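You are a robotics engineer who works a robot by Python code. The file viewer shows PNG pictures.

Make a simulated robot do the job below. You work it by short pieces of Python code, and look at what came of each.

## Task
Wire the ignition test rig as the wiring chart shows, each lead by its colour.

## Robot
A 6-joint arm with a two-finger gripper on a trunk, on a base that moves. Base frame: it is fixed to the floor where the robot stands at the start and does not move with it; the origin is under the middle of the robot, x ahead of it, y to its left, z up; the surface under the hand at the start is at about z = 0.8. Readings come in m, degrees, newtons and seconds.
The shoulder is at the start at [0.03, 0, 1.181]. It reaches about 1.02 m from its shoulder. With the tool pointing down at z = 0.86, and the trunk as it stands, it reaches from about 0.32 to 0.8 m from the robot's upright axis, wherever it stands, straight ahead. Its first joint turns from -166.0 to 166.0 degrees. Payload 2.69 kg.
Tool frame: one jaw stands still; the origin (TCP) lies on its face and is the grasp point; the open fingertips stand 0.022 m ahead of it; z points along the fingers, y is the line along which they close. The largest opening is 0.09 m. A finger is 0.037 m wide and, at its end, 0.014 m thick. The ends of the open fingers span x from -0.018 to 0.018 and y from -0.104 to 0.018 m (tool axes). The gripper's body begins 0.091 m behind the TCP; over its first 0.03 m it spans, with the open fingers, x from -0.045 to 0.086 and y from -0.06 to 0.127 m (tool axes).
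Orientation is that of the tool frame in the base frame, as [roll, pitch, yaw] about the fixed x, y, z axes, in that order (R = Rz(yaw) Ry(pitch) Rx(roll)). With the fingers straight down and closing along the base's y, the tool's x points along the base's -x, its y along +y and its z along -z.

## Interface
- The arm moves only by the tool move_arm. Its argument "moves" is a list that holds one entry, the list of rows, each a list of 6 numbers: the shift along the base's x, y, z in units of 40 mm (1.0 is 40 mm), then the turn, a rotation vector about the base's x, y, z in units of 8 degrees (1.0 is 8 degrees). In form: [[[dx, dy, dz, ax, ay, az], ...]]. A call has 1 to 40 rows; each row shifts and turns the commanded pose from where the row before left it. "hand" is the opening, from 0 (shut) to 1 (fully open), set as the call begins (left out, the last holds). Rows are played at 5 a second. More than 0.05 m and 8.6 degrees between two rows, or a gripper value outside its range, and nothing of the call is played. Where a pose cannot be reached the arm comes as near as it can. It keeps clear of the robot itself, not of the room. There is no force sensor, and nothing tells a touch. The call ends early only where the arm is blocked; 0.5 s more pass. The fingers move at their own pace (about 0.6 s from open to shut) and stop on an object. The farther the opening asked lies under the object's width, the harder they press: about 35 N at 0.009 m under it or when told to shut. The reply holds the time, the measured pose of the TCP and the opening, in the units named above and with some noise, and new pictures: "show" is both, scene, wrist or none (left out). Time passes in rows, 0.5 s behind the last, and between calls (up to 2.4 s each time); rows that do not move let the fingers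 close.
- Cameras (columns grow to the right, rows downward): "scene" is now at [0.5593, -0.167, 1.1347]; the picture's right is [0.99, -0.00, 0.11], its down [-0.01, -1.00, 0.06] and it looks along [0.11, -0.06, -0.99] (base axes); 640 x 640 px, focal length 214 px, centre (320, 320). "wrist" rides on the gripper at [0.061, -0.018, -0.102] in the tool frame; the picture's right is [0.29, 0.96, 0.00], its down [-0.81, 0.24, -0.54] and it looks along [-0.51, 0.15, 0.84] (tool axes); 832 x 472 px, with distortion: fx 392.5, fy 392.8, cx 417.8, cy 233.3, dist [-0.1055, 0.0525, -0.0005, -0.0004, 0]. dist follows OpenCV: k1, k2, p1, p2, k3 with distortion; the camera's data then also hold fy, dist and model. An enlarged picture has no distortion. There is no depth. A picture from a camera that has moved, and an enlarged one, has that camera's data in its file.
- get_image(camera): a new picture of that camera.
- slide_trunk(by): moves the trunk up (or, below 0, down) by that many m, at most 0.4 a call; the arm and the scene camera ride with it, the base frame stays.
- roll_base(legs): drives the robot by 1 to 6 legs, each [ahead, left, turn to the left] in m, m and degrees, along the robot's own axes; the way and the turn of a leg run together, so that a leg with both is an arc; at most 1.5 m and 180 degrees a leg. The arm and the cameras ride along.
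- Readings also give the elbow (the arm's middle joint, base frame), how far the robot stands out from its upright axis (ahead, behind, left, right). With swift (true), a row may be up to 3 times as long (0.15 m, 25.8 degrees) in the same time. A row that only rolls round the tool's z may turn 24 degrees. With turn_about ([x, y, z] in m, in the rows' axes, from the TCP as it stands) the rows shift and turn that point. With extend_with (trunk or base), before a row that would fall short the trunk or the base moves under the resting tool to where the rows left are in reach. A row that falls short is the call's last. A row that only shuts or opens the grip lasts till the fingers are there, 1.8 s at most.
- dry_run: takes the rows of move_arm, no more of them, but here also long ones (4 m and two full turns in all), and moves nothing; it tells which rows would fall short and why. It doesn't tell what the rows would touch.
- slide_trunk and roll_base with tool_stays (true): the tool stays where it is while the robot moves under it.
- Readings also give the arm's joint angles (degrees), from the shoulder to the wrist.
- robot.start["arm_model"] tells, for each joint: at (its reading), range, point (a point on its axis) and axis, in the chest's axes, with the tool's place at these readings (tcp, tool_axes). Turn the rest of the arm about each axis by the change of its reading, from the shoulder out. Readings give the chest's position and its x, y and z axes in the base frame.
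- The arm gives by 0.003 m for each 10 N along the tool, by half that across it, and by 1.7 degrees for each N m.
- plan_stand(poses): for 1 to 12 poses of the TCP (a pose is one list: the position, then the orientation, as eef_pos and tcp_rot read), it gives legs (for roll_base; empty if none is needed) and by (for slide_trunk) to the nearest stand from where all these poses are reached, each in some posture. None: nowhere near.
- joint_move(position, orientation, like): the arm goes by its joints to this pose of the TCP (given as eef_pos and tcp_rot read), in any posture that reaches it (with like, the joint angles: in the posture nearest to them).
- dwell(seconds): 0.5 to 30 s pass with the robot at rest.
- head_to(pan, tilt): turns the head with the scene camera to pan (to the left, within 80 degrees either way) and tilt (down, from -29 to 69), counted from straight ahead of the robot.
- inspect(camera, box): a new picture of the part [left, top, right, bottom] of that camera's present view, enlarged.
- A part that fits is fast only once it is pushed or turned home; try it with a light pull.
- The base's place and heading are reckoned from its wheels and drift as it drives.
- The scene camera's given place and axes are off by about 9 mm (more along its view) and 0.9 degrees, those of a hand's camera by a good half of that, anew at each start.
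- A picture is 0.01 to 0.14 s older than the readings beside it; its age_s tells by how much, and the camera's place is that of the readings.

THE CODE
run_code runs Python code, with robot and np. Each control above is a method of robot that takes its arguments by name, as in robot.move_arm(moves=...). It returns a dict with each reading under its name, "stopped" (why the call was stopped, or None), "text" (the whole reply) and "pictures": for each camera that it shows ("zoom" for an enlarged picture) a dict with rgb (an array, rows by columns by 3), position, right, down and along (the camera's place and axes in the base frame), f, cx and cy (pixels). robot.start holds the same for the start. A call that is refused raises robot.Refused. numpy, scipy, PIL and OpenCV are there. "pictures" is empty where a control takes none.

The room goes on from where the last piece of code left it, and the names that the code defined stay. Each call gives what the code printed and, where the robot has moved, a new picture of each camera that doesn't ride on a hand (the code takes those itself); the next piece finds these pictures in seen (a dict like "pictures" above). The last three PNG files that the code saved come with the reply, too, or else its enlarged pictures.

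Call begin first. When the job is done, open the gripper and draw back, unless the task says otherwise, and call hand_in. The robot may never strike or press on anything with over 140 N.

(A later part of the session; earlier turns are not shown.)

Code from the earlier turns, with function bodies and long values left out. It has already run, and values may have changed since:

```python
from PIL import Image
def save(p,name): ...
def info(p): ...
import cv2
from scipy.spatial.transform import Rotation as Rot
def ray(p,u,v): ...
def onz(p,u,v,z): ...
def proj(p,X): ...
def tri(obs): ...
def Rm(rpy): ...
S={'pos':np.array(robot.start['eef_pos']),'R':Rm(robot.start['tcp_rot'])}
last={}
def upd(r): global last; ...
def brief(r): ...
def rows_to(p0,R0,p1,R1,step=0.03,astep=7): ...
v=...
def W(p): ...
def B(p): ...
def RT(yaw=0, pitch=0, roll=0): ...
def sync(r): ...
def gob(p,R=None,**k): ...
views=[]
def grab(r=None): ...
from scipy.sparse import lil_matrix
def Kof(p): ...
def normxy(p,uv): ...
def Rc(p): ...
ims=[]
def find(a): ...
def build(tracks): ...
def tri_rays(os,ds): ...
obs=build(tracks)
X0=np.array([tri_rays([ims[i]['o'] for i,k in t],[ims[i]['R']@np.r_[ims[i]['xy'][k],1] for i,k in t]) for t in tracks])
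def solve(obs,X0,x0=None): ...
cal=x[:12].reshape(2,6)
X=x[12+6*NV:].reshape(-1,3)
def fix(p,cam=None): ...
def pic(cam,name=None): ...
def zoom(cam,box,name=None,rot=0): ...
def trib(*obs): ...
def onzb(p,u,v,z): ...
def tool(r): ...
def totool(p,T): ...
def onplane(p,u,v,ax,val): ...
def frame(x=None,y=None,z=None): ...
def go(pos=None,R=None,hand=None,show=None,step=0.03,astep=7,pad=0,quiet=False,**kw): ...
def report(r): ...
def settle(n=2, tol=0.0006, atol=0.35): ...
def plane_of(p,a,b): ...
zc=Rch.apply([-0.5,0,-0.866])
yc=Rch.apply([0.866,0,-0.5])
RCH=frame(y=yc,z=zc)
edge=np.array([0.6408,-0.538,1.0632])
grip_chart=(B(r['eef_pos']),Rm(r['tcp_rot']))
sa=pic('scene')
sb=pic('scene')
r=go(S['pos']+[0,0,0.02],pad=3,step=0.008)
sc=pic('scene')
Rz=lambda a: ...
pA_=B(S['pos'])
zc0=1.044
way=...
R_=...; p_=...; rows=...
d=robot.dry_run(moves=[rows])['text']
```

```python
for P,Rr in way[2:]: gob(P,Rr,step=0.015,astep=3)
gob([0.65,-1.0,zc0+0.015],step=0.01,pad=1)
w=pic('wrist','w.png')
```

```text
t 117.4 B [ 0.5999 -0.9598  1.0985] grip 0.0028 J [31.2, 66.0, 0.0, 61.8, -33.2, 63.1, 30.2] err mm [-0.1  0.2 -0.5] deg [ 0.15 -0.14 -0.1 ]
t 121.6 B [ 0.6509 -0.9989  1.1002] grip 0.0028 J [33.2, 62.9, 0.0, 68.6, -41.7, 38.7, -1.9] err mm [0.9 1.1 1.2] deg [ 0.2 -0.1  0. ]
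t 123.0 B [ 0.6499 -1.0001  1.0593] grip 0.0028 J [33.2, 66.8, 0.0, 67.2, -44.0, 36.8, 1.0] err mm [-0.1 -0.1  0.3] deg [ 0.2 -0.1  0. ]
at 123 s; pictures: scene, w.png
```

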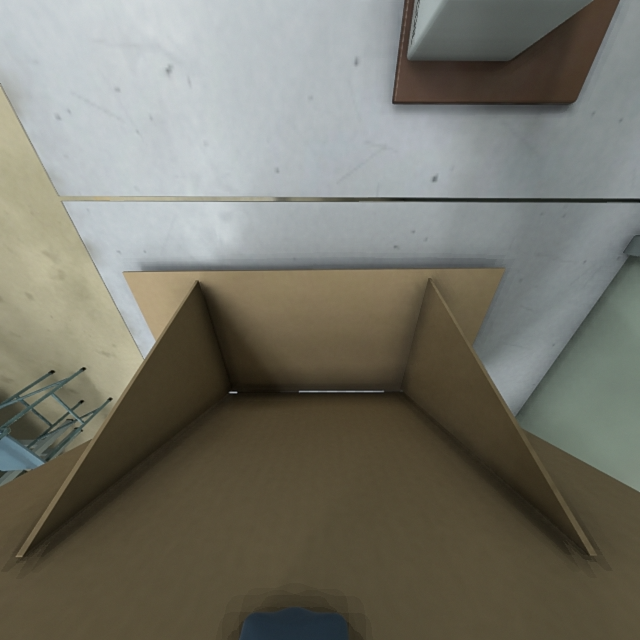

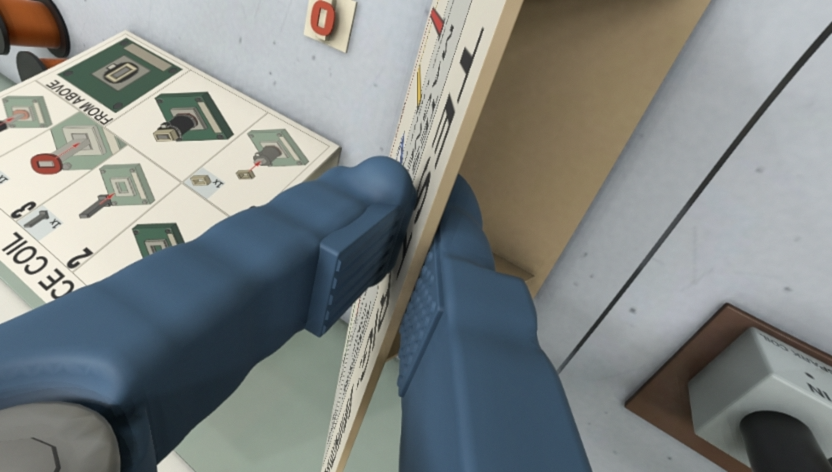

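```python
gob([0.65,-1.0,zc0],step=0.004,pad=2)
print(last['head pan, tilt'])
park=(B(last['eef_pos']),S['R'])
r=go(hand=0.3,pad=4)
zt=S['R'].apply([0,0,1]);yt=S['R'].apply([0,1,0])
go(S['pos']+yt*0.003,pad=1)
go(S['pos']-zt*0.10,step=0.015,pad=1)
w=pic('wrist','w.png')
```

```text
t 124.3 B [ 0.6489 -0.9985  1.0455] grip 0.0028 J [33.2, 68.3, 0.0, 66.7, -45.1, 36.0, 2.4] err mm [-1.1  1.5  1.5] deg [ 0.1 -0.2  0. ]
[0.1, 0.1]
t 125.9 B [ 0.6481 -1.0003  1.0447] grip 0.027 J [33.2, 68.4, 0.0, 66.5, -44.9, 36.2, 2.2] err mm [-1.9 -0.3  0.7] deg [ 0.1 -0.2 -0.1]
t 126.5 B [ 0.6498 -0.9973  1.0439] grip 0.027 J [33.0, 68.5, 0.0, 66.6, -45.2, 36.2, 2.6] err mm [-0.2  0.1  1.4] deg [ 0.  -0.3  0. ]
t 128.2 B [ 0.6491 -0.9472  1.1302] grip 0.027 J [29.4, 56.4, 0.0, 77.4, -43.9, 38.8, 4.2] err mm [-0.9  0.2  1.1] deg [ 0.  -0.3  0. ]
at 128 s; pictures: scene, w.png
```

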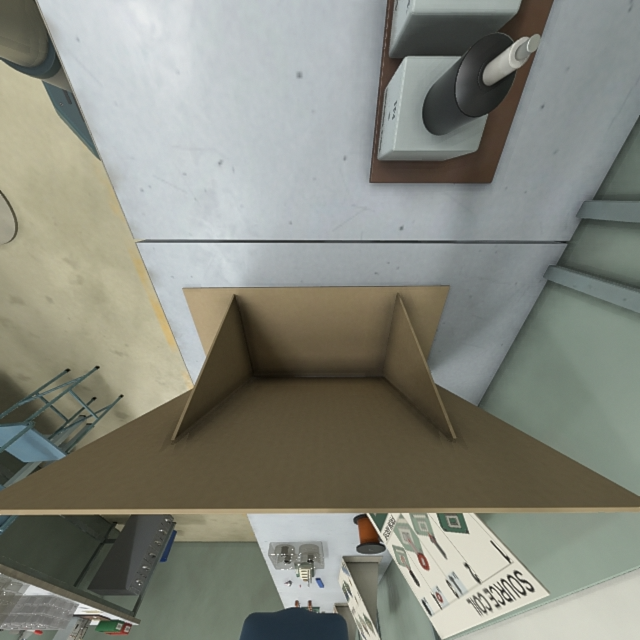

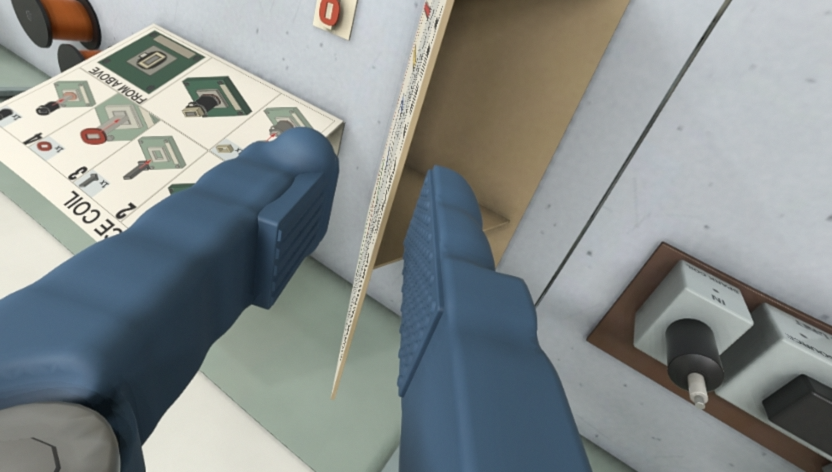

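```python
def rel(p,T):
    q=p['raw']; Ri=T[1].inv()
    return Ri.apply(q['position']-T[0]),Ri.apply(q['along']),Ri.apply(q['right'])
print(rel(sa,(W(grip_chart[0]),grip_chart[1])))
s=pic('scene'); print(rel(s,tool(last)))
gob([0.62,-0.85,1.17],RT(),pad=1)
gob([0.58,-0.55,1.05],RT(),pad=1)
tiles=[]
for yaw in [0,-45,-90,45,90,0]:
    gob([0.58,-0.55,1.05],RT(yaw),pad=1,astep=8,quiet=True)
    s=pic('scene'); print(yaw,last['joint angles'],rel(s,tool(last)))
    tiles.append(s['rgb'][560:640,200:400])
Image.fromarray(np.vstack(tiles)).resize((600,1440)).save('a.png')
```

```text
(array([ 0.0005,  0.1155, -0.0604]), array([ 0.0015, -0.0014,  1.    ]), array([-1.    ,  0.0012,  0.0015]))
(array([ 0.0005,  0.1156, -0.0603]), array([ 0.0035, -0.0005,  1.    ]), array([-1.    ,  0.0001,  0.0036]))
t 129.8 B [ 0.6197 -0.8513  1.1711] grip 0.027 J [32.3, 48.3, 0.0, 81.1, 0.1, 50.2, -32.2] err mm [-0.3 -1.3  1.1] deg [ 0.  -0.2  0.1]
t 132.9 B [ 0.5812 -0.5502  1.0529] grip 0.027 J [5.1, 47.6, 0.0, 109.5, -0.1, 22.6, -4.8] err mm [ 1.2 -0.2  2.9] deg [-0.  -0.1 -0. ]
0 [5.2, 47.6, 0.0, 109.5, -0.1, 22.6, -4.8] (array([ 0.001 ,  0.1154, -0.0599]), array([ 0.0017, -0.0019,  1.    ]), array([-1.    ,  0.0007,  0.0017]))
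-45 [5.1, 47.9, 0.0, 109.3, -0.3, 22.7, 40.7] (array([-0.0002,  0.1148, -0.0617]), array([0.0023, 0.0013, 1.    ]), array([-1.    , -0.0024,  0.0024]))
-90 [5.1, 47.8, 0.0, 109.6, 0.0, 22.2, 85.3] (array([ 0.0001,  0.1152, -0.0614]), array([ 0.0021, -0.0007,  1.    ]), array([-1.    , -0.001 ,  0.0021]))
45 [5.4, 47.8, 0.0, 109.6, 1.0, 22.3, -51.3] (array([-0.0001,  0.1148, -0.0613]), array([ 0.0028, -0.002 ,  1.    ]), array([-1.    , -0.0008,  0.0027]))
90 [5.4, 47.8, 0.0, 109.3, 1.3, 22.9, -96.3] (array([ 0.0012,  0.1144, -0.0601]), array([ 0.0022, -0.0001,  1.    ]), array([-1.    , -0.0016,  0.0022]))
0 [5.3, 47.8, 0.0, 109.5, 0.5, 22.4, -5.2] (array([-0.0002,  0.1139, -0.0599]), array([ 0.0018, -0.0015,  1.    ]), array([-1.    ,  0.    ,  0.0017]))
at 145 s; pictures: scene, a.png
```

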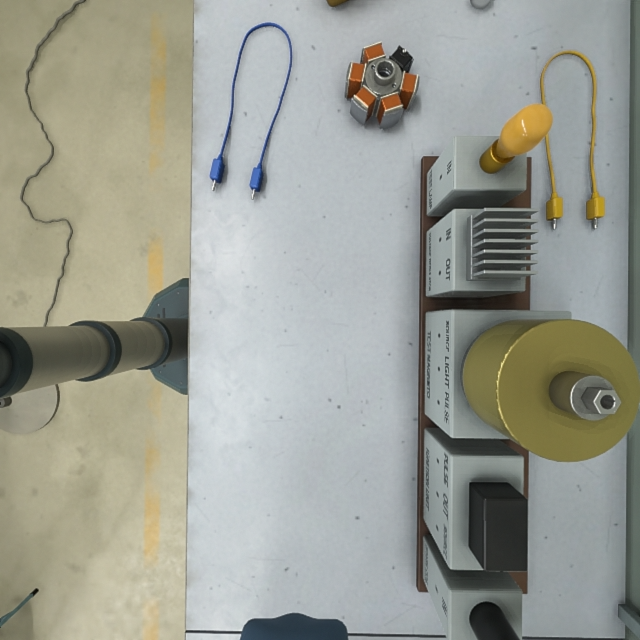

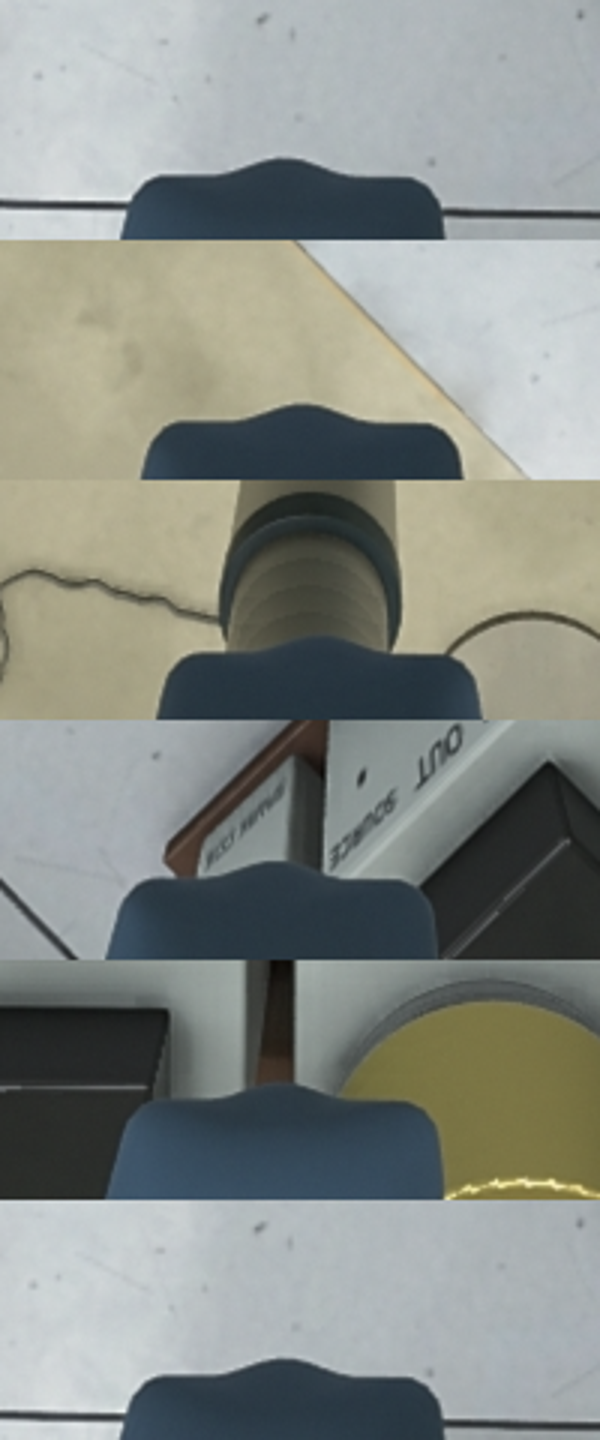

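```python
def rawpic(cam): return robot.get_image(camera=cam)['pictures'][cam]
sockviews=[]
for P,Rr in [([0.62,-0.27,0.93],RT()),([0.62,-0.39,0.93],RT()),([0.62,-0.51,0.93],RT()),([0.62,-0.63,0.93],RT()),([0.62,-0.74,0.93],RT())]:
    gob(P,Rr,pad=2,hand=1.0,quiet=True)
    sockviews.append(dict(scene=rawpic('scene'),wrist=rawpic('wrist')))
report(last)
Image.fromarray(np.vstack([np.rot90(v['wrist']['rgb'],2) for v in sockviews[0:5:2]])).save('a.png')
```

```text
t 153.8 B [ 0.6187 -0.7391  0.9327] grip 0.0899 J [23.5, 68.4, 0.0, 85.5, 0.8, 25.6, -23.7] err mm [-1.3  0.9  2.7] deg [ 0.2 -0.3 -0.3]
at 154 s; pictures: scene, a.png
```

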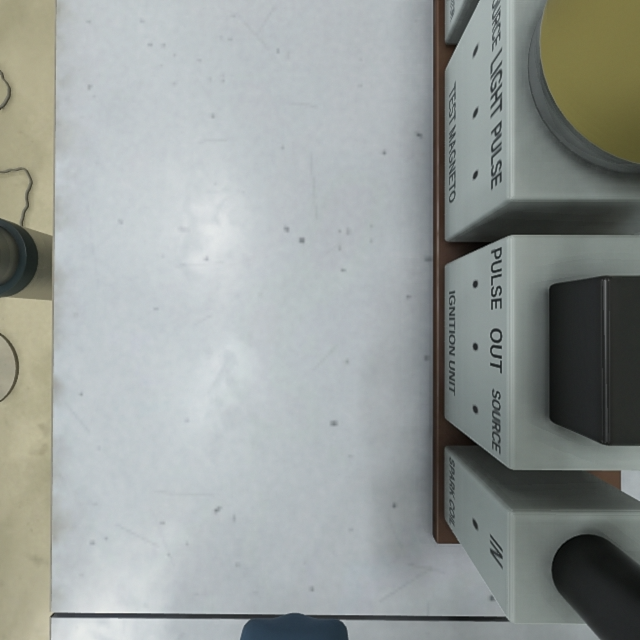

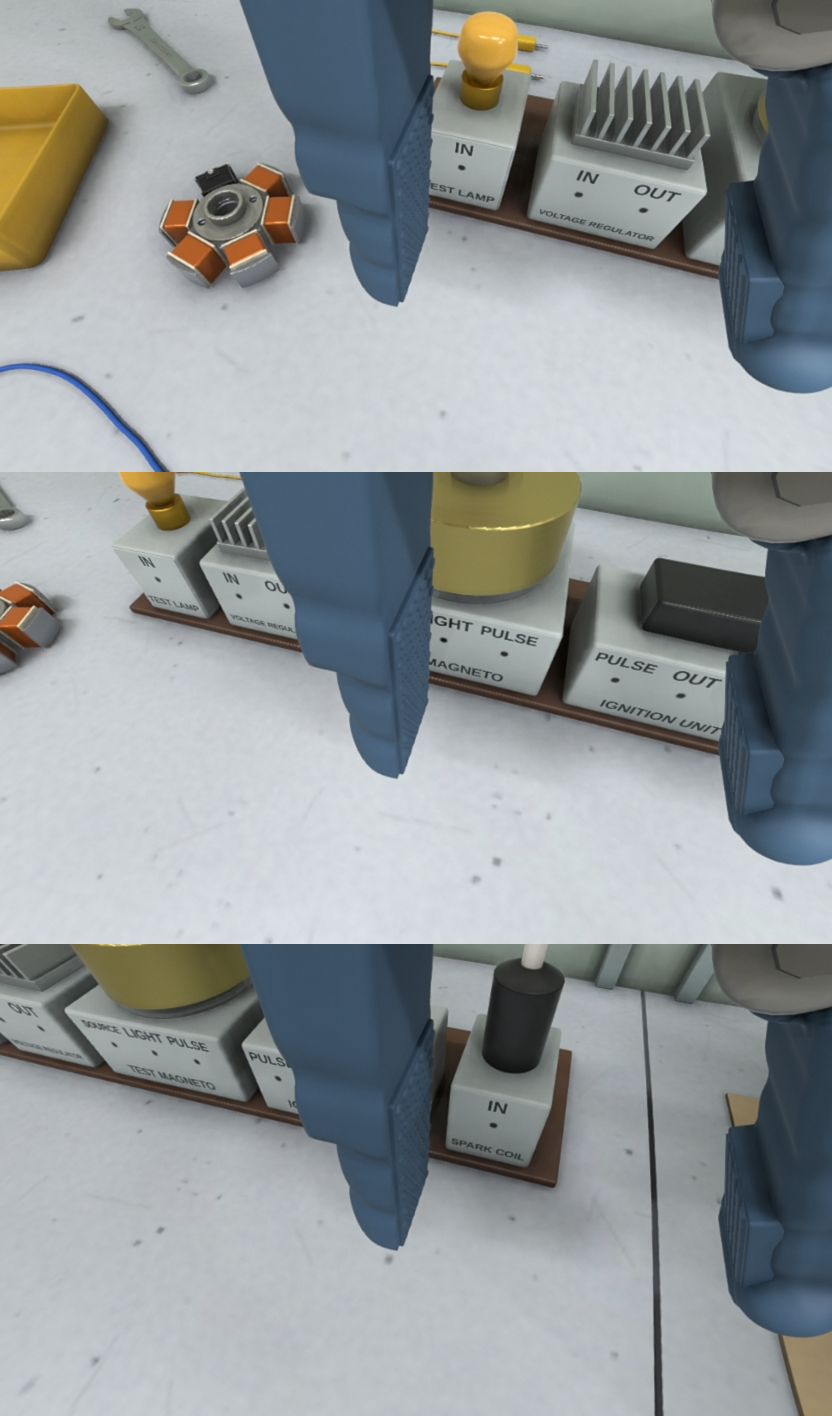

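```python
HP,HT=8,28
robot.head_to(pan=HP,tilt=HT)
for P,Rr in [([0.64,-0.68,0.90],RT(-30)),([0.64,-0.6,0.90],RT(25)),([0.60,-0.55,0.90],RT(0,-25)),([0.66,-0.52,0.88],RT(0,0)),([0.62,-0.5,0.92],RT(0,0,20)),([0.62,-0.45,0.92],RT(0,0,-20)),([0.60,-0.42,0.92],RT(-60)),([0.60,-0.40,0.92],RT(50)),([0.58,-0.36,0.88],RT(0,-30)),([0.66,-0.34,0.88],RT(0,0))]:
    gob(P,Rr,pad=2,quiet=True)
    sockviews.append(dict(scene=rawpic('scene'),wrist=rawpic('wrist')))
report(last)
save(sockviews[-1]['wrist'],'w.png')
v=sockviews[4]
names=['lampIN','regIN','regOUT','magSRC','magLIGHT','magPULSE','unitPULSE','unitOUT','unitSRC','coilIN']
print(trib((v['scene'],474,524),(v['wrist'],832-493,472-(1125-944))))
print(trib((v['scene'],474,175),(v['wrist'],832-197,472-(1062-944))))
print(trib((sockviews[0]['wrist'],832-461,472-167),(sockviews[2]['wrist'],832-157,472-(579-472))))
print(trib((sockviews[0]['wrist'],832-578,472-194),(sockviews[2]['wrist'],832-241,472-(597-472))))
```

```text
STOPPED t: 160.6
eef_pos: [0.4715, -0.7075, 0.9023]
tcp_rot: [-178.8, 10.6, -179.3]
grip_width: 0.0899
joint angles: [9.2, 67.9, 0.0, 99.3, 53.6, 3.9, -76.2]
elbow: [0.3138, -0.6556, 1.4927]
out of reach, approached as far as the arm can: row 3 (row 3: the arm can't take that pose from this posture; short by 0.004 m and 2.0 degrees)
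joints allow a turn about the tool's z of: [270.0, -100.0]
trunk travel left (down, up): [-0.45, 0.09]
robot x, y, heading: [-0.0802, -0.4971, -13.1]
stands out: [0.626, 0.27, 0.27, 0.27]
chest position: [-0.0737, -0.5024, 1.3785]
chest axes: [[0.9739, -0.2271, -0.0037], [0.2271, 0.9739, 0.0005], [0.0035, -0.0014, 1.0]]
head pan, tilt: [8.1, 27.9]
Traceback (most recent call last):
  File "code31", line 5, in <module>
    gob(P,Rr,pad=2,quiet=True)
    ~~~^^^^^^^^^^^^^^^^^^^^^^^
  File "code10", line 13, in gob
    def gob(p,R=None,**k): return go(W(p),R,**k)
                                  ~~^^^^^^^^^^^^
  File "code21", line 14, in go
    raise RuntimeError('move stopped')
RuntimeError: move stopped
at 161 s; pictures: scene
```

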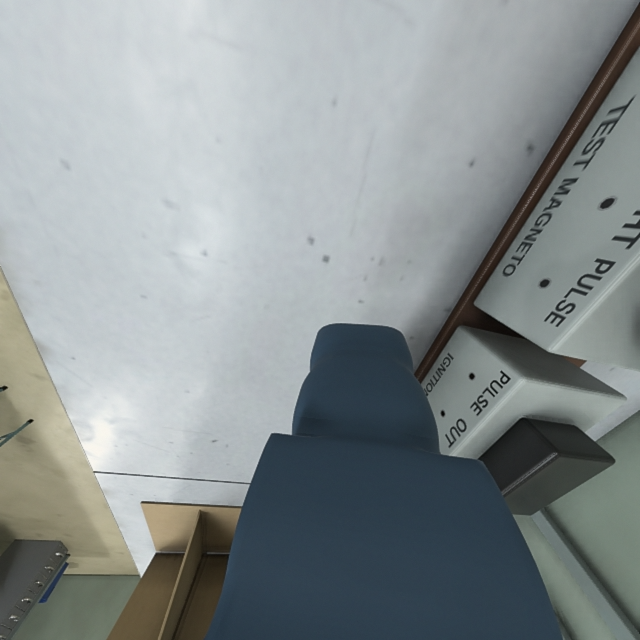

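```python
gob([0.62,-0.58,0.93],RT(0,5),pad=1)
r=robot.slide_trunk(by=-0.25,tool_stays=True); sync(r); report(r)
for P,Rr in [([0.60,-0.55,0.90],RT(0,-25)),([0.66,-0.52,0.88],RT(0,0)),([0.62,-0.5,0.92],RT(0,0,20)),([0.62,-0.45,0.92],RT(0,0,-20)),([0.60,-0.42,0.92],RT(-60)),([0.60,-0.40,0.92],RT(50)),([0.58,-0.36,0.88],RT(0,-30)),([0.66,-0.34,0.88],RT(0,0))]:
    gob(P,Rr,pad=2,quiet=True)
    sockviews.append(dict(scene=rawpic('scene'),wrist=rawpic('wrist')))
report(last)
save(sockviews[-1]['wrist'],'w.png')
v=sockviews[4]
names=['lampIN','regIN','regOUT','magSRC','magLIGHT','magPULSE','unitPULSE','unitOUT','unitSRC','coilIN']
print(trib((v['scene'],474,524),(v['wrist'],832-493,472-(1125-944))))
print(trib((v['scene'],474,175),(v['wrist'],832-197,472-(1062-944))))
print(trib((sockviews[0]['wrist'],832-461,472-167),(sockviews[2]['wrist'],832-157,472-(579-472))))
print(trib((sockviews[0]['wrist'],832-578,472-194),(sockviews[2]['wrist'],832-241,472-(597-472))))
```

```text
STOPPED t: 161.6
eef_pos: [0.4702, -0.7063, 0.9019]
tcp_rot: [-178.9, 10.1, -179.8]
grip_width: 0.0899
joint angles: [9.0, 67.8, 0.0, 99.3, 44.1, 4.1, -66.0]
elbow: [0.3095, -0.6569, 1.495]
out of reach, approached as far as the arm can: row 1 (row 1: the arm can't take that pose from this posture; short by 0.008 m and 6.0 degrees)
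joints allow a turn about the tool's z of: [250.0, -120.0]
trunk travel left (down, up): [-0.447, 0.093]
robot x, y, heading: [-0.0802, -0.4971, -13.1]
stands out: [0.624, 0.27, 0.27, 0.27]
chest position: [-0.0737, -0.5024, 1.3785]
chest axes: [[0.9739, -0.2271, -0.0038], [0.2271, 0.9739, 0.0005], [0.0035, -0.0013, 1.0]]
head pan, tilt: [8.1, 27.9]
Traceback (most recent call last):
  File "code32", line 2, in <module>
    gob([0.62,-0.58,0.93],RT(0,5),pad=1)
    ~~~^^^^^^^^^^^^^^^^^^^^^^^^^^^^^^^^^
  File "code10", line 13, in gob
    def gob(p,R=None,**k): return go(W(p),R,**k)
                                  ~~^^^^^^^^^^^^
  File "code21", line 14, in go
    raise RuntimeError('move stopped')
RuntimeError: move stopped
at 162 s; pictures: scene
```

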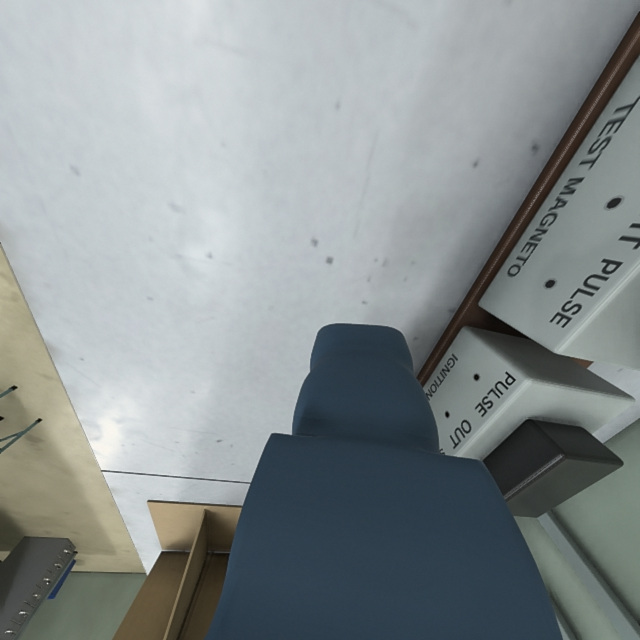

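```python
r=robot.slide_trunk(by=-0.08,tool_stays=True); print(r['text']); sync(r)
```

```text
t: 163.4
eef_pos: [0.4684, -0.7064, 0.9012]
tcp_rot: [-178.9, 10.1, -179.7]
grip_width: 0.0899
joint angles: [9.0, 57.5, 0.0, 105.5, 21.7, 7.7, -43.6]
elbow: [0.2826, -0.6424, 1.4862]
trunk travel left (down, up): [-0.367, 0.173]
robot x, y, heading: [-0.0802, -0.4971, -13.1]
stands out: [0.622, 0.27, 0.27, 0.27]
chest position: [-0.075, -0.5027, 1.2995]
chest axes: [[0.9739, -0.2271, -0.0036], [0.2271, 0.9739, 0.0005], [0.0034, -0.0013, 1.0]]
head pan, tilt: [8.1, 27.9]
at 163 s; pictures: scene
```

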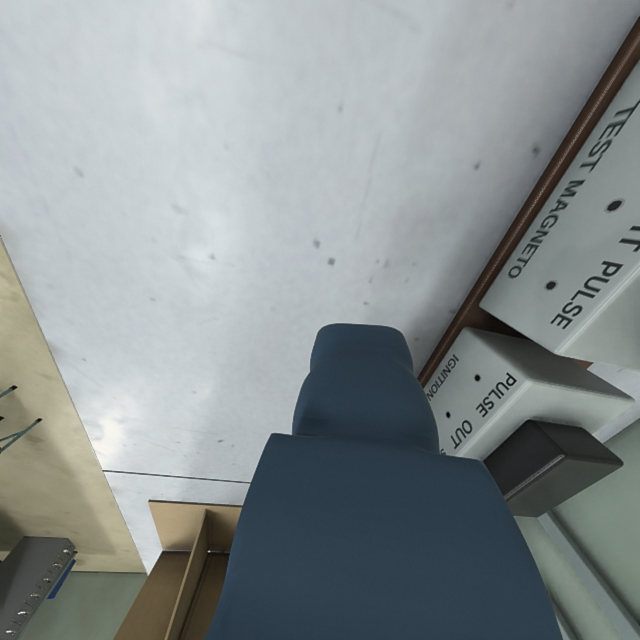

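```python
r=robot.slide_trunk(by=-0.17,tool_stays=True); sync(r); report(r)
gob([0.62,-0.58,0.93],RT(0,0),pad=1,astep=4)
for P,Rr in [([0.60,-0.55,0.90],RT(0,-20)),([0.66,-0.52,0.88],RT(0,0)),([0.62,-0.5,0.92],RT(0,0,20)),([0.62,-0.45,0.92],RT(0,0,-20)),([0.60,-0.42,0.92],RT(-60)),([0.60,-0.40,0.92],RT(50)),([0.60,-0.36,0.88],RT(0,-20)),([0.66,-0.34,0.88],RT(0,0))]:
    gob(P,Rr,pad=2,quiet=True,astep=5)
    sockviews.append(dict(scene=rawpic('scene'),wrist=rawpic('wrist')))
report(last)
save(sockviews[-1]['wrist'],'w.png')
v=sockviews[4]
names=['lampIN','regIN','regOUT','magSRC','magLIGHT','magPULSE','unitPULSE','unitOUT','unitSRC','coilIN']
print(trib((v['scene'],474,524),(v['wrist'],832-493,472-(1125-944))))
print(trib((v['scene'],474,175),(v['wrist'],832-197,472-(1062-944))))
print(trib((sockviews[0]['wrist'],832-461,472-167),(sockviews[2]['wrist'],832-157,472-(579-472))))
print(trib((sockviews[0]['wrist'],832-578,472-194),(sockviews[2]['wrist'],832-241,472-(597-472))))
```

```text
t 166.6 B [ 0.6201 -0.579   0.9019] grip 0.0899 J [9.0, 36.5, 0.0, 110.3, 7.3, 23.4, -28.7] err mm [0. 0. 0.] deg [0. 0. 0.]
t 168.7 B [ 0.6214 -0.5802  0.9294] grip 0.0899 J [7.8, 37.4, 0.0, 101.6, -0.3, 40.8, -7.2] err mm [ 1.4 -0.2 -0.6] deg [-0.2  0.1 -0.1]
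t 188.9 B [ 0.658  -0.3385  0.8808] grip 0.0899 J [-15.5, 47.7, 0.0, 90.0, 0.1, 41.8, 16.2] err mm [-2.   1.5  0.8] deg [ 0.2 -0.3 -0.4]
(array([ 0.7241, -0.7583,  0.8468]), [0.0004, 0.0004])
(array([ 0.7308, -0.5337,  0.8413]), [0.0007, 0.0007])
(array([ 0.7329, -0.2666,  0.8456]), [0.001, 0.001])
(array([ 0.7335, -0.3419,  0.8438]), [0.0013, 0.0013])
at 189 s; pictures: scene, w.png
```

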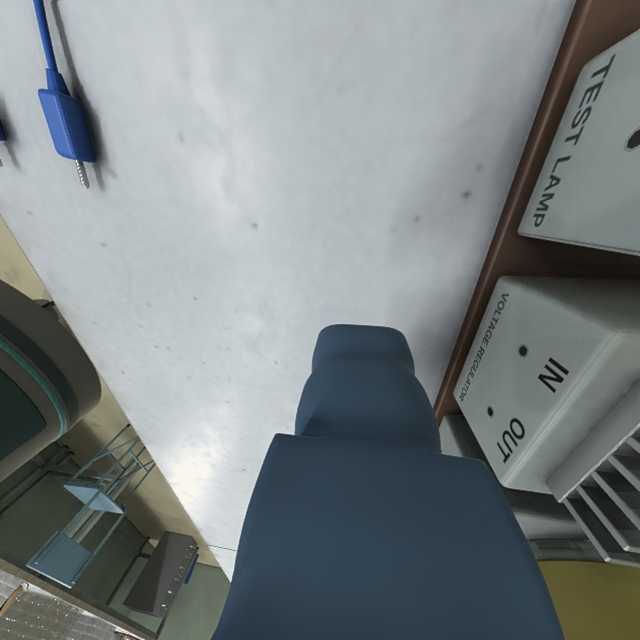

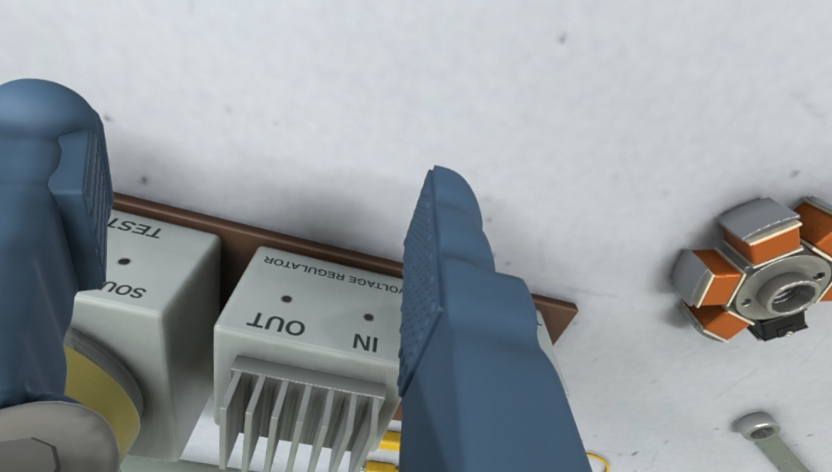

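```python
us=[-0.2666,-0.342,-0.382,-0.455,-0.495,-0.535,-0.604,-0.644,-0.684,-0.758]
H0=np.array([[0.734+(u+0.267)*0.0183,u,0.844] for u in us])
from scipy import ndimage as ndi
def facepatch(p,c,half=0.012,res=0.0002,yaw=-1.05):
    eu=Rz(yaw).apply([0,1,0]); n=int(round(half/res)); g=np.arange(-n,n+1)*res
    A,Z=np.meshgrid(-g,-g)   # seen from the front: left = +u, up = +z
    P=c+A[...,None]*eu+Z[...,None]*np.array([0,0,1.])
    Pw=W(P.reshape(-1,3))
    if ((Pw-p['position'])@p['along']).min()<0.02: return None,None,None
    uv=proj(p,Pw).reshape(2*n+1,2*n+1,2).astype(np.float32)
    im=cv2.remap(p['rgb'],uv[...,0]-0.5,uv[...,1]-0.5,cv2.INTER_CUBIC,borderValue=(255,0,255))
    return im,P,uv
def findhole(p,c,search=0.006):
    im,P,uv=facepatch(p,c)
    if im is None: return None
    g=im.astype(float).mean(2); n=g.shape[0]//2
    yy,xx=np.mgrid[-22:23,-22:23]; rr=np.hypot(xx,yy)
    k=(rr<9)/np.sum(rr<9)*-1.0+((rr>15)&(rr<22))/np.sum((rr>15)&(rr<22))
    sc=cv2.filter2D(g,-1,k); s=int(search/0.0002)
    sub=sc[n-s:n+s+1,n-s:n+s+1]; iy,ix=np.unravel_index(sub.argmax(),sub.shape); iy+=n-s;ix+=n-s
    loc=g[iy-22:iy+23,ix-22:ix+23]; ring=loc[(rr>17)&(rr<22)]; bg=np.median(ring); fg=np.median(loc[rr<6])
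    col=im[iy-22:iy+23,ix-22:ix+23][(rr>17)&(rr<22)].astype(float)
    if ring.std()>0.08*bg or fg>0.62*bg or np.abs(col[:,2]-col[:,0]).max()>30: return None
    w=np.clip((bg-loc)/(bg-fg)*1.6-0.3,0,1)*(rr<18)
    cy=iy+(w*yy).sum()/w.sum();cx=ix+(w*xx).sum()/w.sum()
    d=2*np.sqrt(w.sum()/np.pi)*0.2
    u=[ndi.map_coordinates(uv[...,q].astype(float),[[cy],[cx]],order=1)[0] for q in(0,1)]
    return np.array(u),d,im
hobs=[];tiles=[]
for vi,v in enumerate(sockviews):
    for ci,c in enumerate(['wrist','scene']):
        p=fix(v[c],c)
        for hi,h in enumerate(H0):
            uv=proj(p,W(h)); Hh,Ww=p['rgb'].shape[:2]
            d=W(h)-p['position']
            if d@p['along']/np.linalg.norm(d)<0.55 or not(15<uv[0]<Ww-15 and 15<uv[1]<Hh-15): continue
            if B(d)[0]/np.linalg.norm(d)<0.3: continue
            f=findhole(p,h)
            if f is None or not 3.5<f[1]<6.5: continue
            hobs.append((vi,ci,hi,f[0],f[1])); tiles.append(f[2])
print(len(hobs),np.bincount([h[2] for h in hobs]),np.bincount([h[1] for h in hobs]),np.percentile([h[4] for h in hobs],[10,50,90]))
while len(tiles)%12: tiles.append(tiles[0]*0)
Image.fromarray(np.vstack([np.hstack(tiles[i:i+12]) for i in range(0,len(tiles),12)])).save('a.png')
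```

```text
129 [10 15 18 14 16 17 14 11  8  6] [73 56] [4.4129 4.5377 4.6699]
at 189 s; pictures: a.png
```

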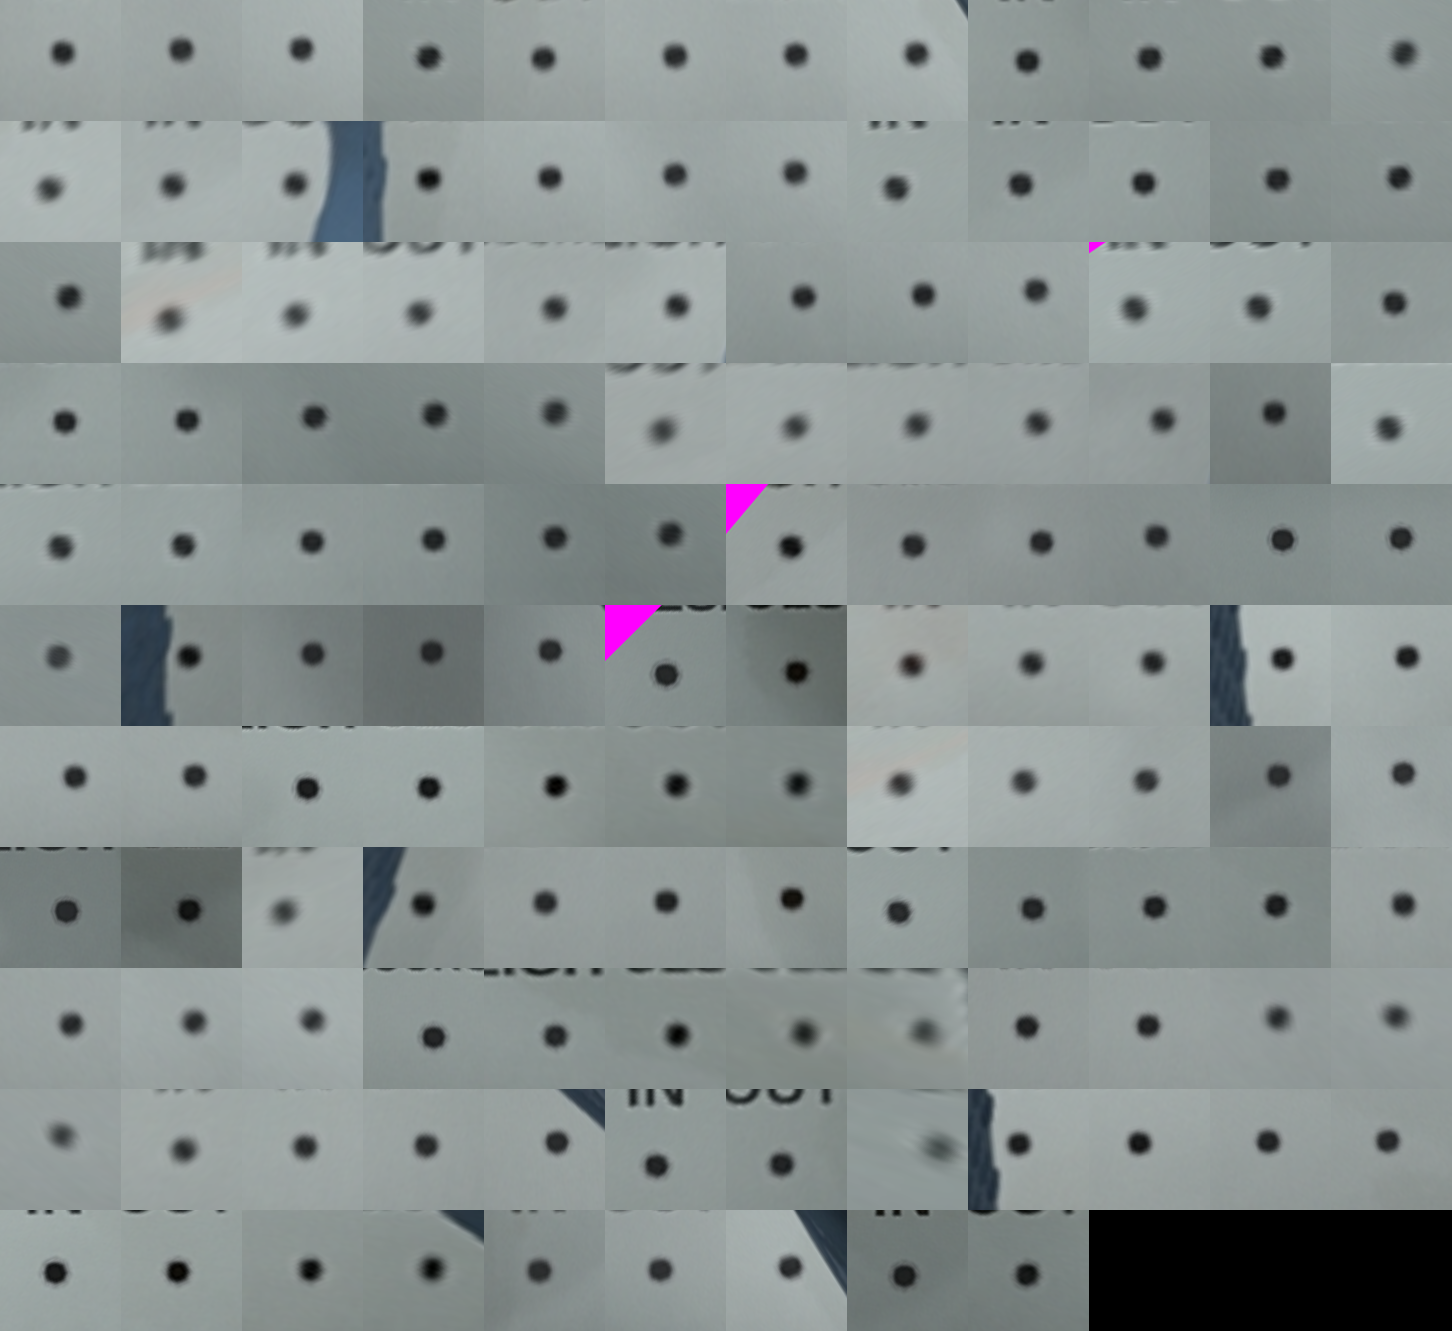

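```python
import scipy.sparse as sp, scipy.sparse.linalg as spl
from scipy.optimize._numdiff import approx_derivative,group_columns
allv=views+sockviews; NV=len(allv)
cams=[v[c] for v in allv for c in('wrist','scene')]
cams=[dict(c,**c['raw']) if c.get('fixed') else c for c in cams]
RR=np.array([Rc(c) for c in cams]);OO=np.array([c['position'] for c in cams]);CI=np.arange(len(cams))%2;VI=np.arange(len(cams))//2;FF=np.array([c['f'] for c in cams])
ti=list(obs[:,0]);ii=list(obs[:,1]);XY=[ims[i]['xy'][k] for t,i,k in obs];sg=[0.5]*len(ti)
NP0=len(X0)
for vi,ci,hi,uv,d in hobs:
    i=2*(len(views)+vi)+ci; ti.append(NP0+hi);ii.append(i);XY.append(normxy(cams[i],[uv])[0]);sg.append(0.15)
ti=np.array(ti);ii=np.array(ii);XY=np.array(XY);sg=np.array(sg);NP=NP0+10;NC=24
def res(x):
    cal=x[:NC].reshape(2,12); vp=x[NC:NC+6*NV].reshape(NV,6); X=x[NC+6*NV:].reshape(-1,3)
    Rcal=Rot.from_rotvec(cal[:,3:6]).as_matrix()[CI]; Rw=Rot.from_rotvec(cal[:,9:12]).as_matrix()[CI]; Rv=Rot.from_rotvec(vp[:,3:]).as_matrix()[VI]
    R=Rv@Rw@RR@Rcal; O=OO+np.einsum('nij,nj->ni',RR,cal[CI,:3])+cal[CI,6:9]+vp[VI,:3]
    c=np.einsum('nji,nj->ni',R[ii],X[ti]-O[ii])
    e=(c[:,:2]/c[:,2:]-XY)*FF[ii,None]/sg[:,None]
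    pri=np.array([[.008]*3+[.015]*3+[1e-6]*6,[.01]*3+[.015]*3+[.01]*3+[.015]*3])
    return np.r_[e.ravel(),(vp/np.array([.0005]*3+[.0015]*3)).ravel(),(cal/pri).ravel()]
n=len(ti);Sp=lil_matrix((2*n+6*NV+NC,NC+6*NV+3*NP),dtype=int)
for q in range(n):
    i=ii[q]; cols=list(range(12*CI[i],12*CI[i]+12))+list(range(NC+6*VI[i],NC+6+6*VI[i]))+list(range(NC+6*NV+3*ti[q],NC+3+6*NV+3*ti[q]))
    Sp[2*q,cols]=1;Sp[2*q+1,cols]=1
for q in range(6*NV): Sp[2*n+q,NC+q]=1
for q in range(NC): Sp[2*n+6*NV+q,q]=1
xx=np.r_[cal[0],np.zeros(6),cal[1],np.zeros(6),np.zeros(6*NV),X.ravel(),W(H0).ravel()]
grp=group_columns(Sp)
for it in range(25):
    f=res(xx);J=approx_derivative(res,xx,method='2-point',abs_step=1e-7,sparsity=(Sp,grp)).tocsr()
    en=np.linalg.norm(f[:2*n].reshape(-1,2),axis=1); sc=max(1.5,20*0.6**it)
    w=np.r_[np.repeat(1/(1+(en/sc)**2),2),np.ones(6*NV+NC)]
    Hm=(J.T@sp.diags(w)@J+sp.eye(len(xx))*10).tocsc(); xx=xx-spl.spsolve(Hm,J.T@(w*f))
f=res(xx); en=np.linalg.norm(f[:2*n].reshape(-1,2),axis=1)*sg
print('sift',np.percentile(en[sg>0.3],[25,50,75]),'holes',np.percentile(en[sg<0.3],[25,50,75,95]))
sd=np.sqrt([spl.spsolve(Hm,np.eye(len(xx))[q])[q] for q in range(NC)])
un=np.array([1000]*3+[57.3]*3+[1000]*3+[57.3]*3)
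cal2=xx[:NC].reshape(2,12);print((cal2*un).round(2));print((sd.reshape(2,12)*un).round(2))
vp=xx[NC:NC+6*NV].reshape(NV,6);print((vp.std(0)*un[:6]).round(2))
X2=xx[NC+6*NV:].reshape(-1,3);HOLE=B(X2[-10:]);print(HOLE);print(np.percentile(X2[:-10,2],[5,15,25,35,50,75]))
```

```text
sift [0.2188 0.461  1.2819] holes [0.0705 0.1323 0.4379 1.7646]
[[ 0.85 -4.36 -0.95 -0.52  0.09  0.29 -0.   -0.   -0.    0.   -0.    0.  ]
 [ 8.58  4.86  9.59  0.05 -0.5   0.45  2.44  1.4   0.93 -0.05 -0.06 -0.11]]
[[0.26 0.29 0.28 0.04 0.04 0.04 0.   0.   0.   0.   0.   0.  ]
 [0.3  0.23 0.2  0.04 0.04 0.04 0.22 0.22 0.23 0.03 0.03 0.03]]
[0.43 0.36 0.33 0.07 0.07 0.06]
[[ 0.734  -0.2664  0.8458]
 [ 0.7328 -0.3414  0.8458]
 [ 0.7321 -0.3813  0.8457]
 [ 0.7308 -0.4562  0.8457]
 [ 0.7301 -0.4962  0.8457]
 [ 0.7294 -0.5362  0.8456]
 [ 0.7286 -0.6062  0.8452]
 [ 0.7281 -0.6464  0.845 ]
 [ 0.7275 -0.6866  0.8449]
 [ 0.7259 -0.7596  0.8453]]
[0.7857 0.7986 0.8002 0.8011 0.8041 0.815 ]
at 189 s; pictures: none, as the robot has not moved
```

```python
E=f[:2*n].reshape(-1,2)*sg[:,None]
for ci in(0,1):
    m=(CI[ii]==ci)
    print(ci,'holes',np.percentile(en[m&(sg<0.3)],[25,50,75,95]).round(2),'sift',np.percentile(en[m&(sg>0.3)],[25,50,75]).round(2))
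import matplotlib; matplotlib.use('Agg'); import matplotlib.pyplot as plt
fig,ax=plt.subplots(1,2,figsize=(16,7))
for ci in(0,1):
    m=(CI[ii]==ci)&(en<3)
    ax[ci].quiver(XY[m,0],XY[m,1],E[m,0],E[m,1],(sg[m]<0.3)*1.0,angles='xy',scale_units='xy',scale=15,width=0.002,cmap='coolwarm');ax[ci].invert_yaxis()
plt.tight_layout();plt.savefig('a.png',dpi=90)
```

```text
0 holes [0.07 0.13 0.35 1.5 ] sift [0.18 0.36 1.05]
1 holes [0.07 0.13 0.5  1.99] sift [0.29 0.57 1.51]
Traceback (most recent call last):
  File "code37", line 6, in <module>
    import matplotlib; matplotlib.use('Agg'); import matplotlib.pyplot as plt
    ^^^^^^^^^^^^^^^^^
ModuleNotFoundError: No module named 'matplotlib'
at 189 s; pictures: none, as the robot has not moved
```

```python
for ci in(0,1):
    m=np.where((CI[ii]==ci)&(sg<0.3)&(en>0.3))[0]
    for q in m: print(ci,VI[ii[q]]-len(views),ti[q]-NP0,XY[q].round(2),E[q].round(2))
```

```text
0 3 0 [1.02 0.43] [0.36 1.35]
0 3 1 [0.82 0.38] [0.68 1.35]
0 3 2 [0.71 0.36] [0.75 1.25]
0 3 3 [0.48 0.31] [0.94 1.01]
0 3 4 [0.35 0.28] [1.07 0.89]
0 3 7 [-0.19  0.16] [0.6  0.39]
0 3 8 [-0.36  0.12] [0.28 0.16]
0 4 5 [0.57 0.32] [-0.25 -0.25]
0 4 6 [0.35 0.27] [-0.91 -0.44]
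0 4 9 [-0.2   0.15] [-1.75 -0.78]
0 5 9 [-0.26  0.26] [ 0.64 -0.34]
0 7 5 [-0.07  0.14] [ 0.34 -0.02]
0 7 6 [-0.34  0.07] [ 0.46 -0.23]
0 7 7 [-0.52  0.04] [ 0.48 -0.35]
0 7 8 [-0.7  -0.01] [ 0.35 -0.51]
0 8 5 [-0.2   0.19] [ 0.65 -0.71]
0 8 6 [-0.6  0.1] [ 1.61 -0.8 ]
0 10 4 [-0.2   0.16] [0.33 0.28]
0 13 2 [-0.22  0.18] [-0.35 -0.27]
0 13 3 [-0.54  0.11] [-1.39 -0.55]
0 13 4 [-0.73  0.07] [-2.13 -0.68]
1 0 0 [0.76 0.8 ] [0.71 0.51]
1 2 0 [ 0.74 -0.96] [-0.26 -0.53]
1 6 5 [ 1.32 -0.13] [ 2.82 -0.74]
1 6 6 [0.76 0.31] [ 2.1  -0.69]
1 7 4 [ 1.08 -0.51] [0.2  0.79]
1 7 5 [ 0.93 -0.18] [0.15 0.71]
1 9 2 [ 1.2  -0.84] [-0.28 -2.38]
1 9 3 [ 1.07 -0.17] [-0.28 -1.58]
1 9 4 [1.01 0.13] [-0.25 -1.28]
1 9 5 [0.95 0.42] [-0.16 -1.01]
1 10 7 [0.55 0.42] [ 0.34 -0.2 ]
1 12 1 [1.02 0.35] [-1.02  1.62]
1 12 2 [0.74 0.44] [-0.88  1.32]
1 13 1 [ 1.14 -0.18] [ 1.35 -1.04]
1 13 2 [0.98 0.1 ] [ 0.72 -0.54]
1 14 1 [0.95 0.14] [-0.29 -0.36]
1 14 2 [0.79 0.43] [-0.1  -0.43]
at 189 s; pictures: none, as the robot has not moved
```

```python
NI=len(cams)
def res2(x):
    cal=x[:NC].reshape(2,12); vp=x[NC:NC+6*NI].reshape(NI,6); X=x[NC+6*NI:].reshape(-1,3)
    Rcal=Rot.from_rotvec(cal[:,3:6]).as_matrix()[CI]; Rw=Rot.from_rotvec(cal[:,9:12]).as_matrix()[CI]; Rv=Rot.from_rotvec(vp[:,3:]).as_matrix()
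    R=Rv@Rw@RR@Rcal; O=OO+np.einsum('nij,nj->ni',RR,cal[CI,:3])+cal[CI,6:9]+vp[:,:3]
    c=np.einsum('nji,nj->ni',R[ii],X[ti]-O[ii])
    e=(c[:,:2]/c[:,2:]-XY)*FF[ii,None]/sg[:,None]
    pri=np.array([[.008]*3+[.015]*3+[1e-6]*6,[.01]*3+[.015]*3+[.01]*3+[.015]*3])
    return np.r_[e.ravel(),(vp/np.array([.0005]*3+[.0015]*3)).ravel(),(cal/pri).ravel()]
Sp=lil_matrix((2*n+6*NI+NC,NC+6*NI+3*NP),dtype=int)
for q in range(n):
    i=ii[q]; cols=list(range(12*CI[i],12*CI[i]+12))+list(range(NC+6*i,NC+6+6*i))+list(range(NC+6*NI+3*ti[q],NC+3+6*NI+3*ti[q]))
    Sp[2*q,cols]=1;Sp[2*q+1,cols]=1
for q in range(6*NI): Sp[2*n+q,NC+q]=1
for q in range(NC): Sp[2*n+6*NI+q,q]=1
x3=np.r_[xx[:NC],np.zeros(6*NI),X2.ravel()]
grp=group_columns(Sp)
for it in range(20):
    f=res2(x3);J=approx_derivative(res2,x3,method='2-point',abs_step=1e-7,sparsity=(Sp,grp)).tocsr()
    en=np.linalg.norm(f[:2*n].reshape(-1,2),axis=1); sc=max(1.5,20*0.6**it)
    w=np.r_[np.repeat(1/(1+(en/sc)**2),2),np.ones(6*NI+NC)]
    Hm=(J.T@sp.diags(w)@J+sp.eye(len(x3))*10).tocsc(); x3=x3-spl.spsolve(Hm,J.T@(w*f))
f=res2(x3); en=np.linalg.norm(f[:2*n].reshape(-1,2),axis=1)*sg
print('sift',np.percentile(en[sg>0.3],[25,50,75]),'holes',np.percentile(en[sg<0.3],[25,50,75,95]))
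sd=np.sqrt([spl.spsolve(Hm,np.eye(len(x3))[q])[q] for q in range(NC)])
cal2=x3[:NC].reshape(2,12);print((cal2*un).round(2));print((sd.reshape(2,12)*un).round(2))
vp=x3[NC:NC+6*NI].reshape(NI,6);print((vp.std(0)*un[:6]).round(2),[round(np.corrcoef(vp[0::2,k],vp[1::2,k])[0,1],2) for k in range(6)])
X2=x3[NC+6*NI:].reshape(-1,3);HOLE=B(X2[-10:]);print(HOLE);print(np.percentile(X2[:-10,2],[5,15,25,35,50,75]))
for i in range(6):
    r=robot.move_arm(moves=[[[0]*6]],show='wrist'); p=r['pictures']['wrist']; p2=rawpic('wrist')
    f_=findhole(fix(p),HOLE[2])
    print(r['t'],r['eef_pos'],r['tcp_rot'],p['position'],p2['position'],p['along'],f_[0])
```

```text
sift [0.1832 0.4048 1.2174] holes [0.0193 0.0298 0.0458 0.0748]
[[ 0.92 -4.01 -1.66 -0.49  0.08  0.22 -0.   -0.   -0.    0.   -0.   -0.  ]
 [ 8.07  5.11 10.06  0.04 -0.47  0.53  2.61  1.57  1.94 -0.07 -0.04  0.04]]
[[0.29 0.4  0.57 0.04 0.04 0.04 0.   0.   0.   0.   0.   0.  ]
 [0.33 0.32 0.44 0.05 0.05 0.1  0.44 0.41 0.76 0.06 0.07 0.11]]
[0.3  0.3  0.32 0.05 0.03 0.04] [np.float64(0.09), np.float64(0.13), np.float64(0.35), np.float64(0.56), np.float64(0.19), np.float64(0.38)]
[[ 0.7337 -0.2666  0.8462]
 [ 0.7325 -0.3415  0.8462]
 [ 0.7318 -0.3815  0.8462]
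 [ 0.7306 -0.4565  0.8463]
 [ 0.7299 -0.4964  0.8464]
 [ 0.7292 -0.5364  0.8465]
 [ 0.7281 -0.6062  0.8466]
 [ 0.7275 -0.6461  0.8466]
 [ 0.7268 -0.686   0.8467]
 [ 0.7255 -0.7587  0.8469]]
[0.7862 0.7992 0.8005 0.8015 0.8044 0.8167]
189.1 [0.5617, -0.4819, 0.8806] [179.8, 0.3, 166.2] [ 0.4987 -0.4855  0.9827] [ 0.4987 -0.4855  0.9827] [ 0.5401  0.0281 -0.8411] [286.757  299.1203]
189.4 [0.5616, -0.4819, 0.8806] [179.8, 0.3, 166.2] [ 0.4986 -0.4855  0.9827] [ 0.4986 -0.4855  0.9827] [ 0.5403  0.028  -0.8409] [286.8514 299.2988]
189.7 [0.5616, -0.4819, 0.8806] [179.8, 0.3, 166.2] [ 0.4986 -0.4855  0.9827] [ 0.4986 -0.4855  0.9827] [ 0.5404  0.028  -0.8409] [286.8824 299.2567]
190.0 [0.5616, -0.4819, 0.8806] [179.8, 0.3, 166.2] [ 0.4986 -0.4855  0.9827] [ 0.4986 -0.4855  0.9827] [ 0.5404  0.028  -0.8409] [286.8503 299.2651]
190.3 [0.5616, -0.4819, 0.8806] [179.8, 0.3, 166.2] [ 0.4986 -0.4855  0.9827] [ 0.4986 -0.4855  0.9827] [ 0.5403  0.028  -0.8409] [286.8465 299.278 ]
190.6 [0.5616, -0.4819, 0.8806] [179.8, 0.3, 166.2] [ 0.4986 -0.4855  0.9827] [ 0.4986 -0.4855  0.9827] [ 0.5403  0.028  -0.8409] [286.8494 299.2879]
at 191 s; pictures: scene
```

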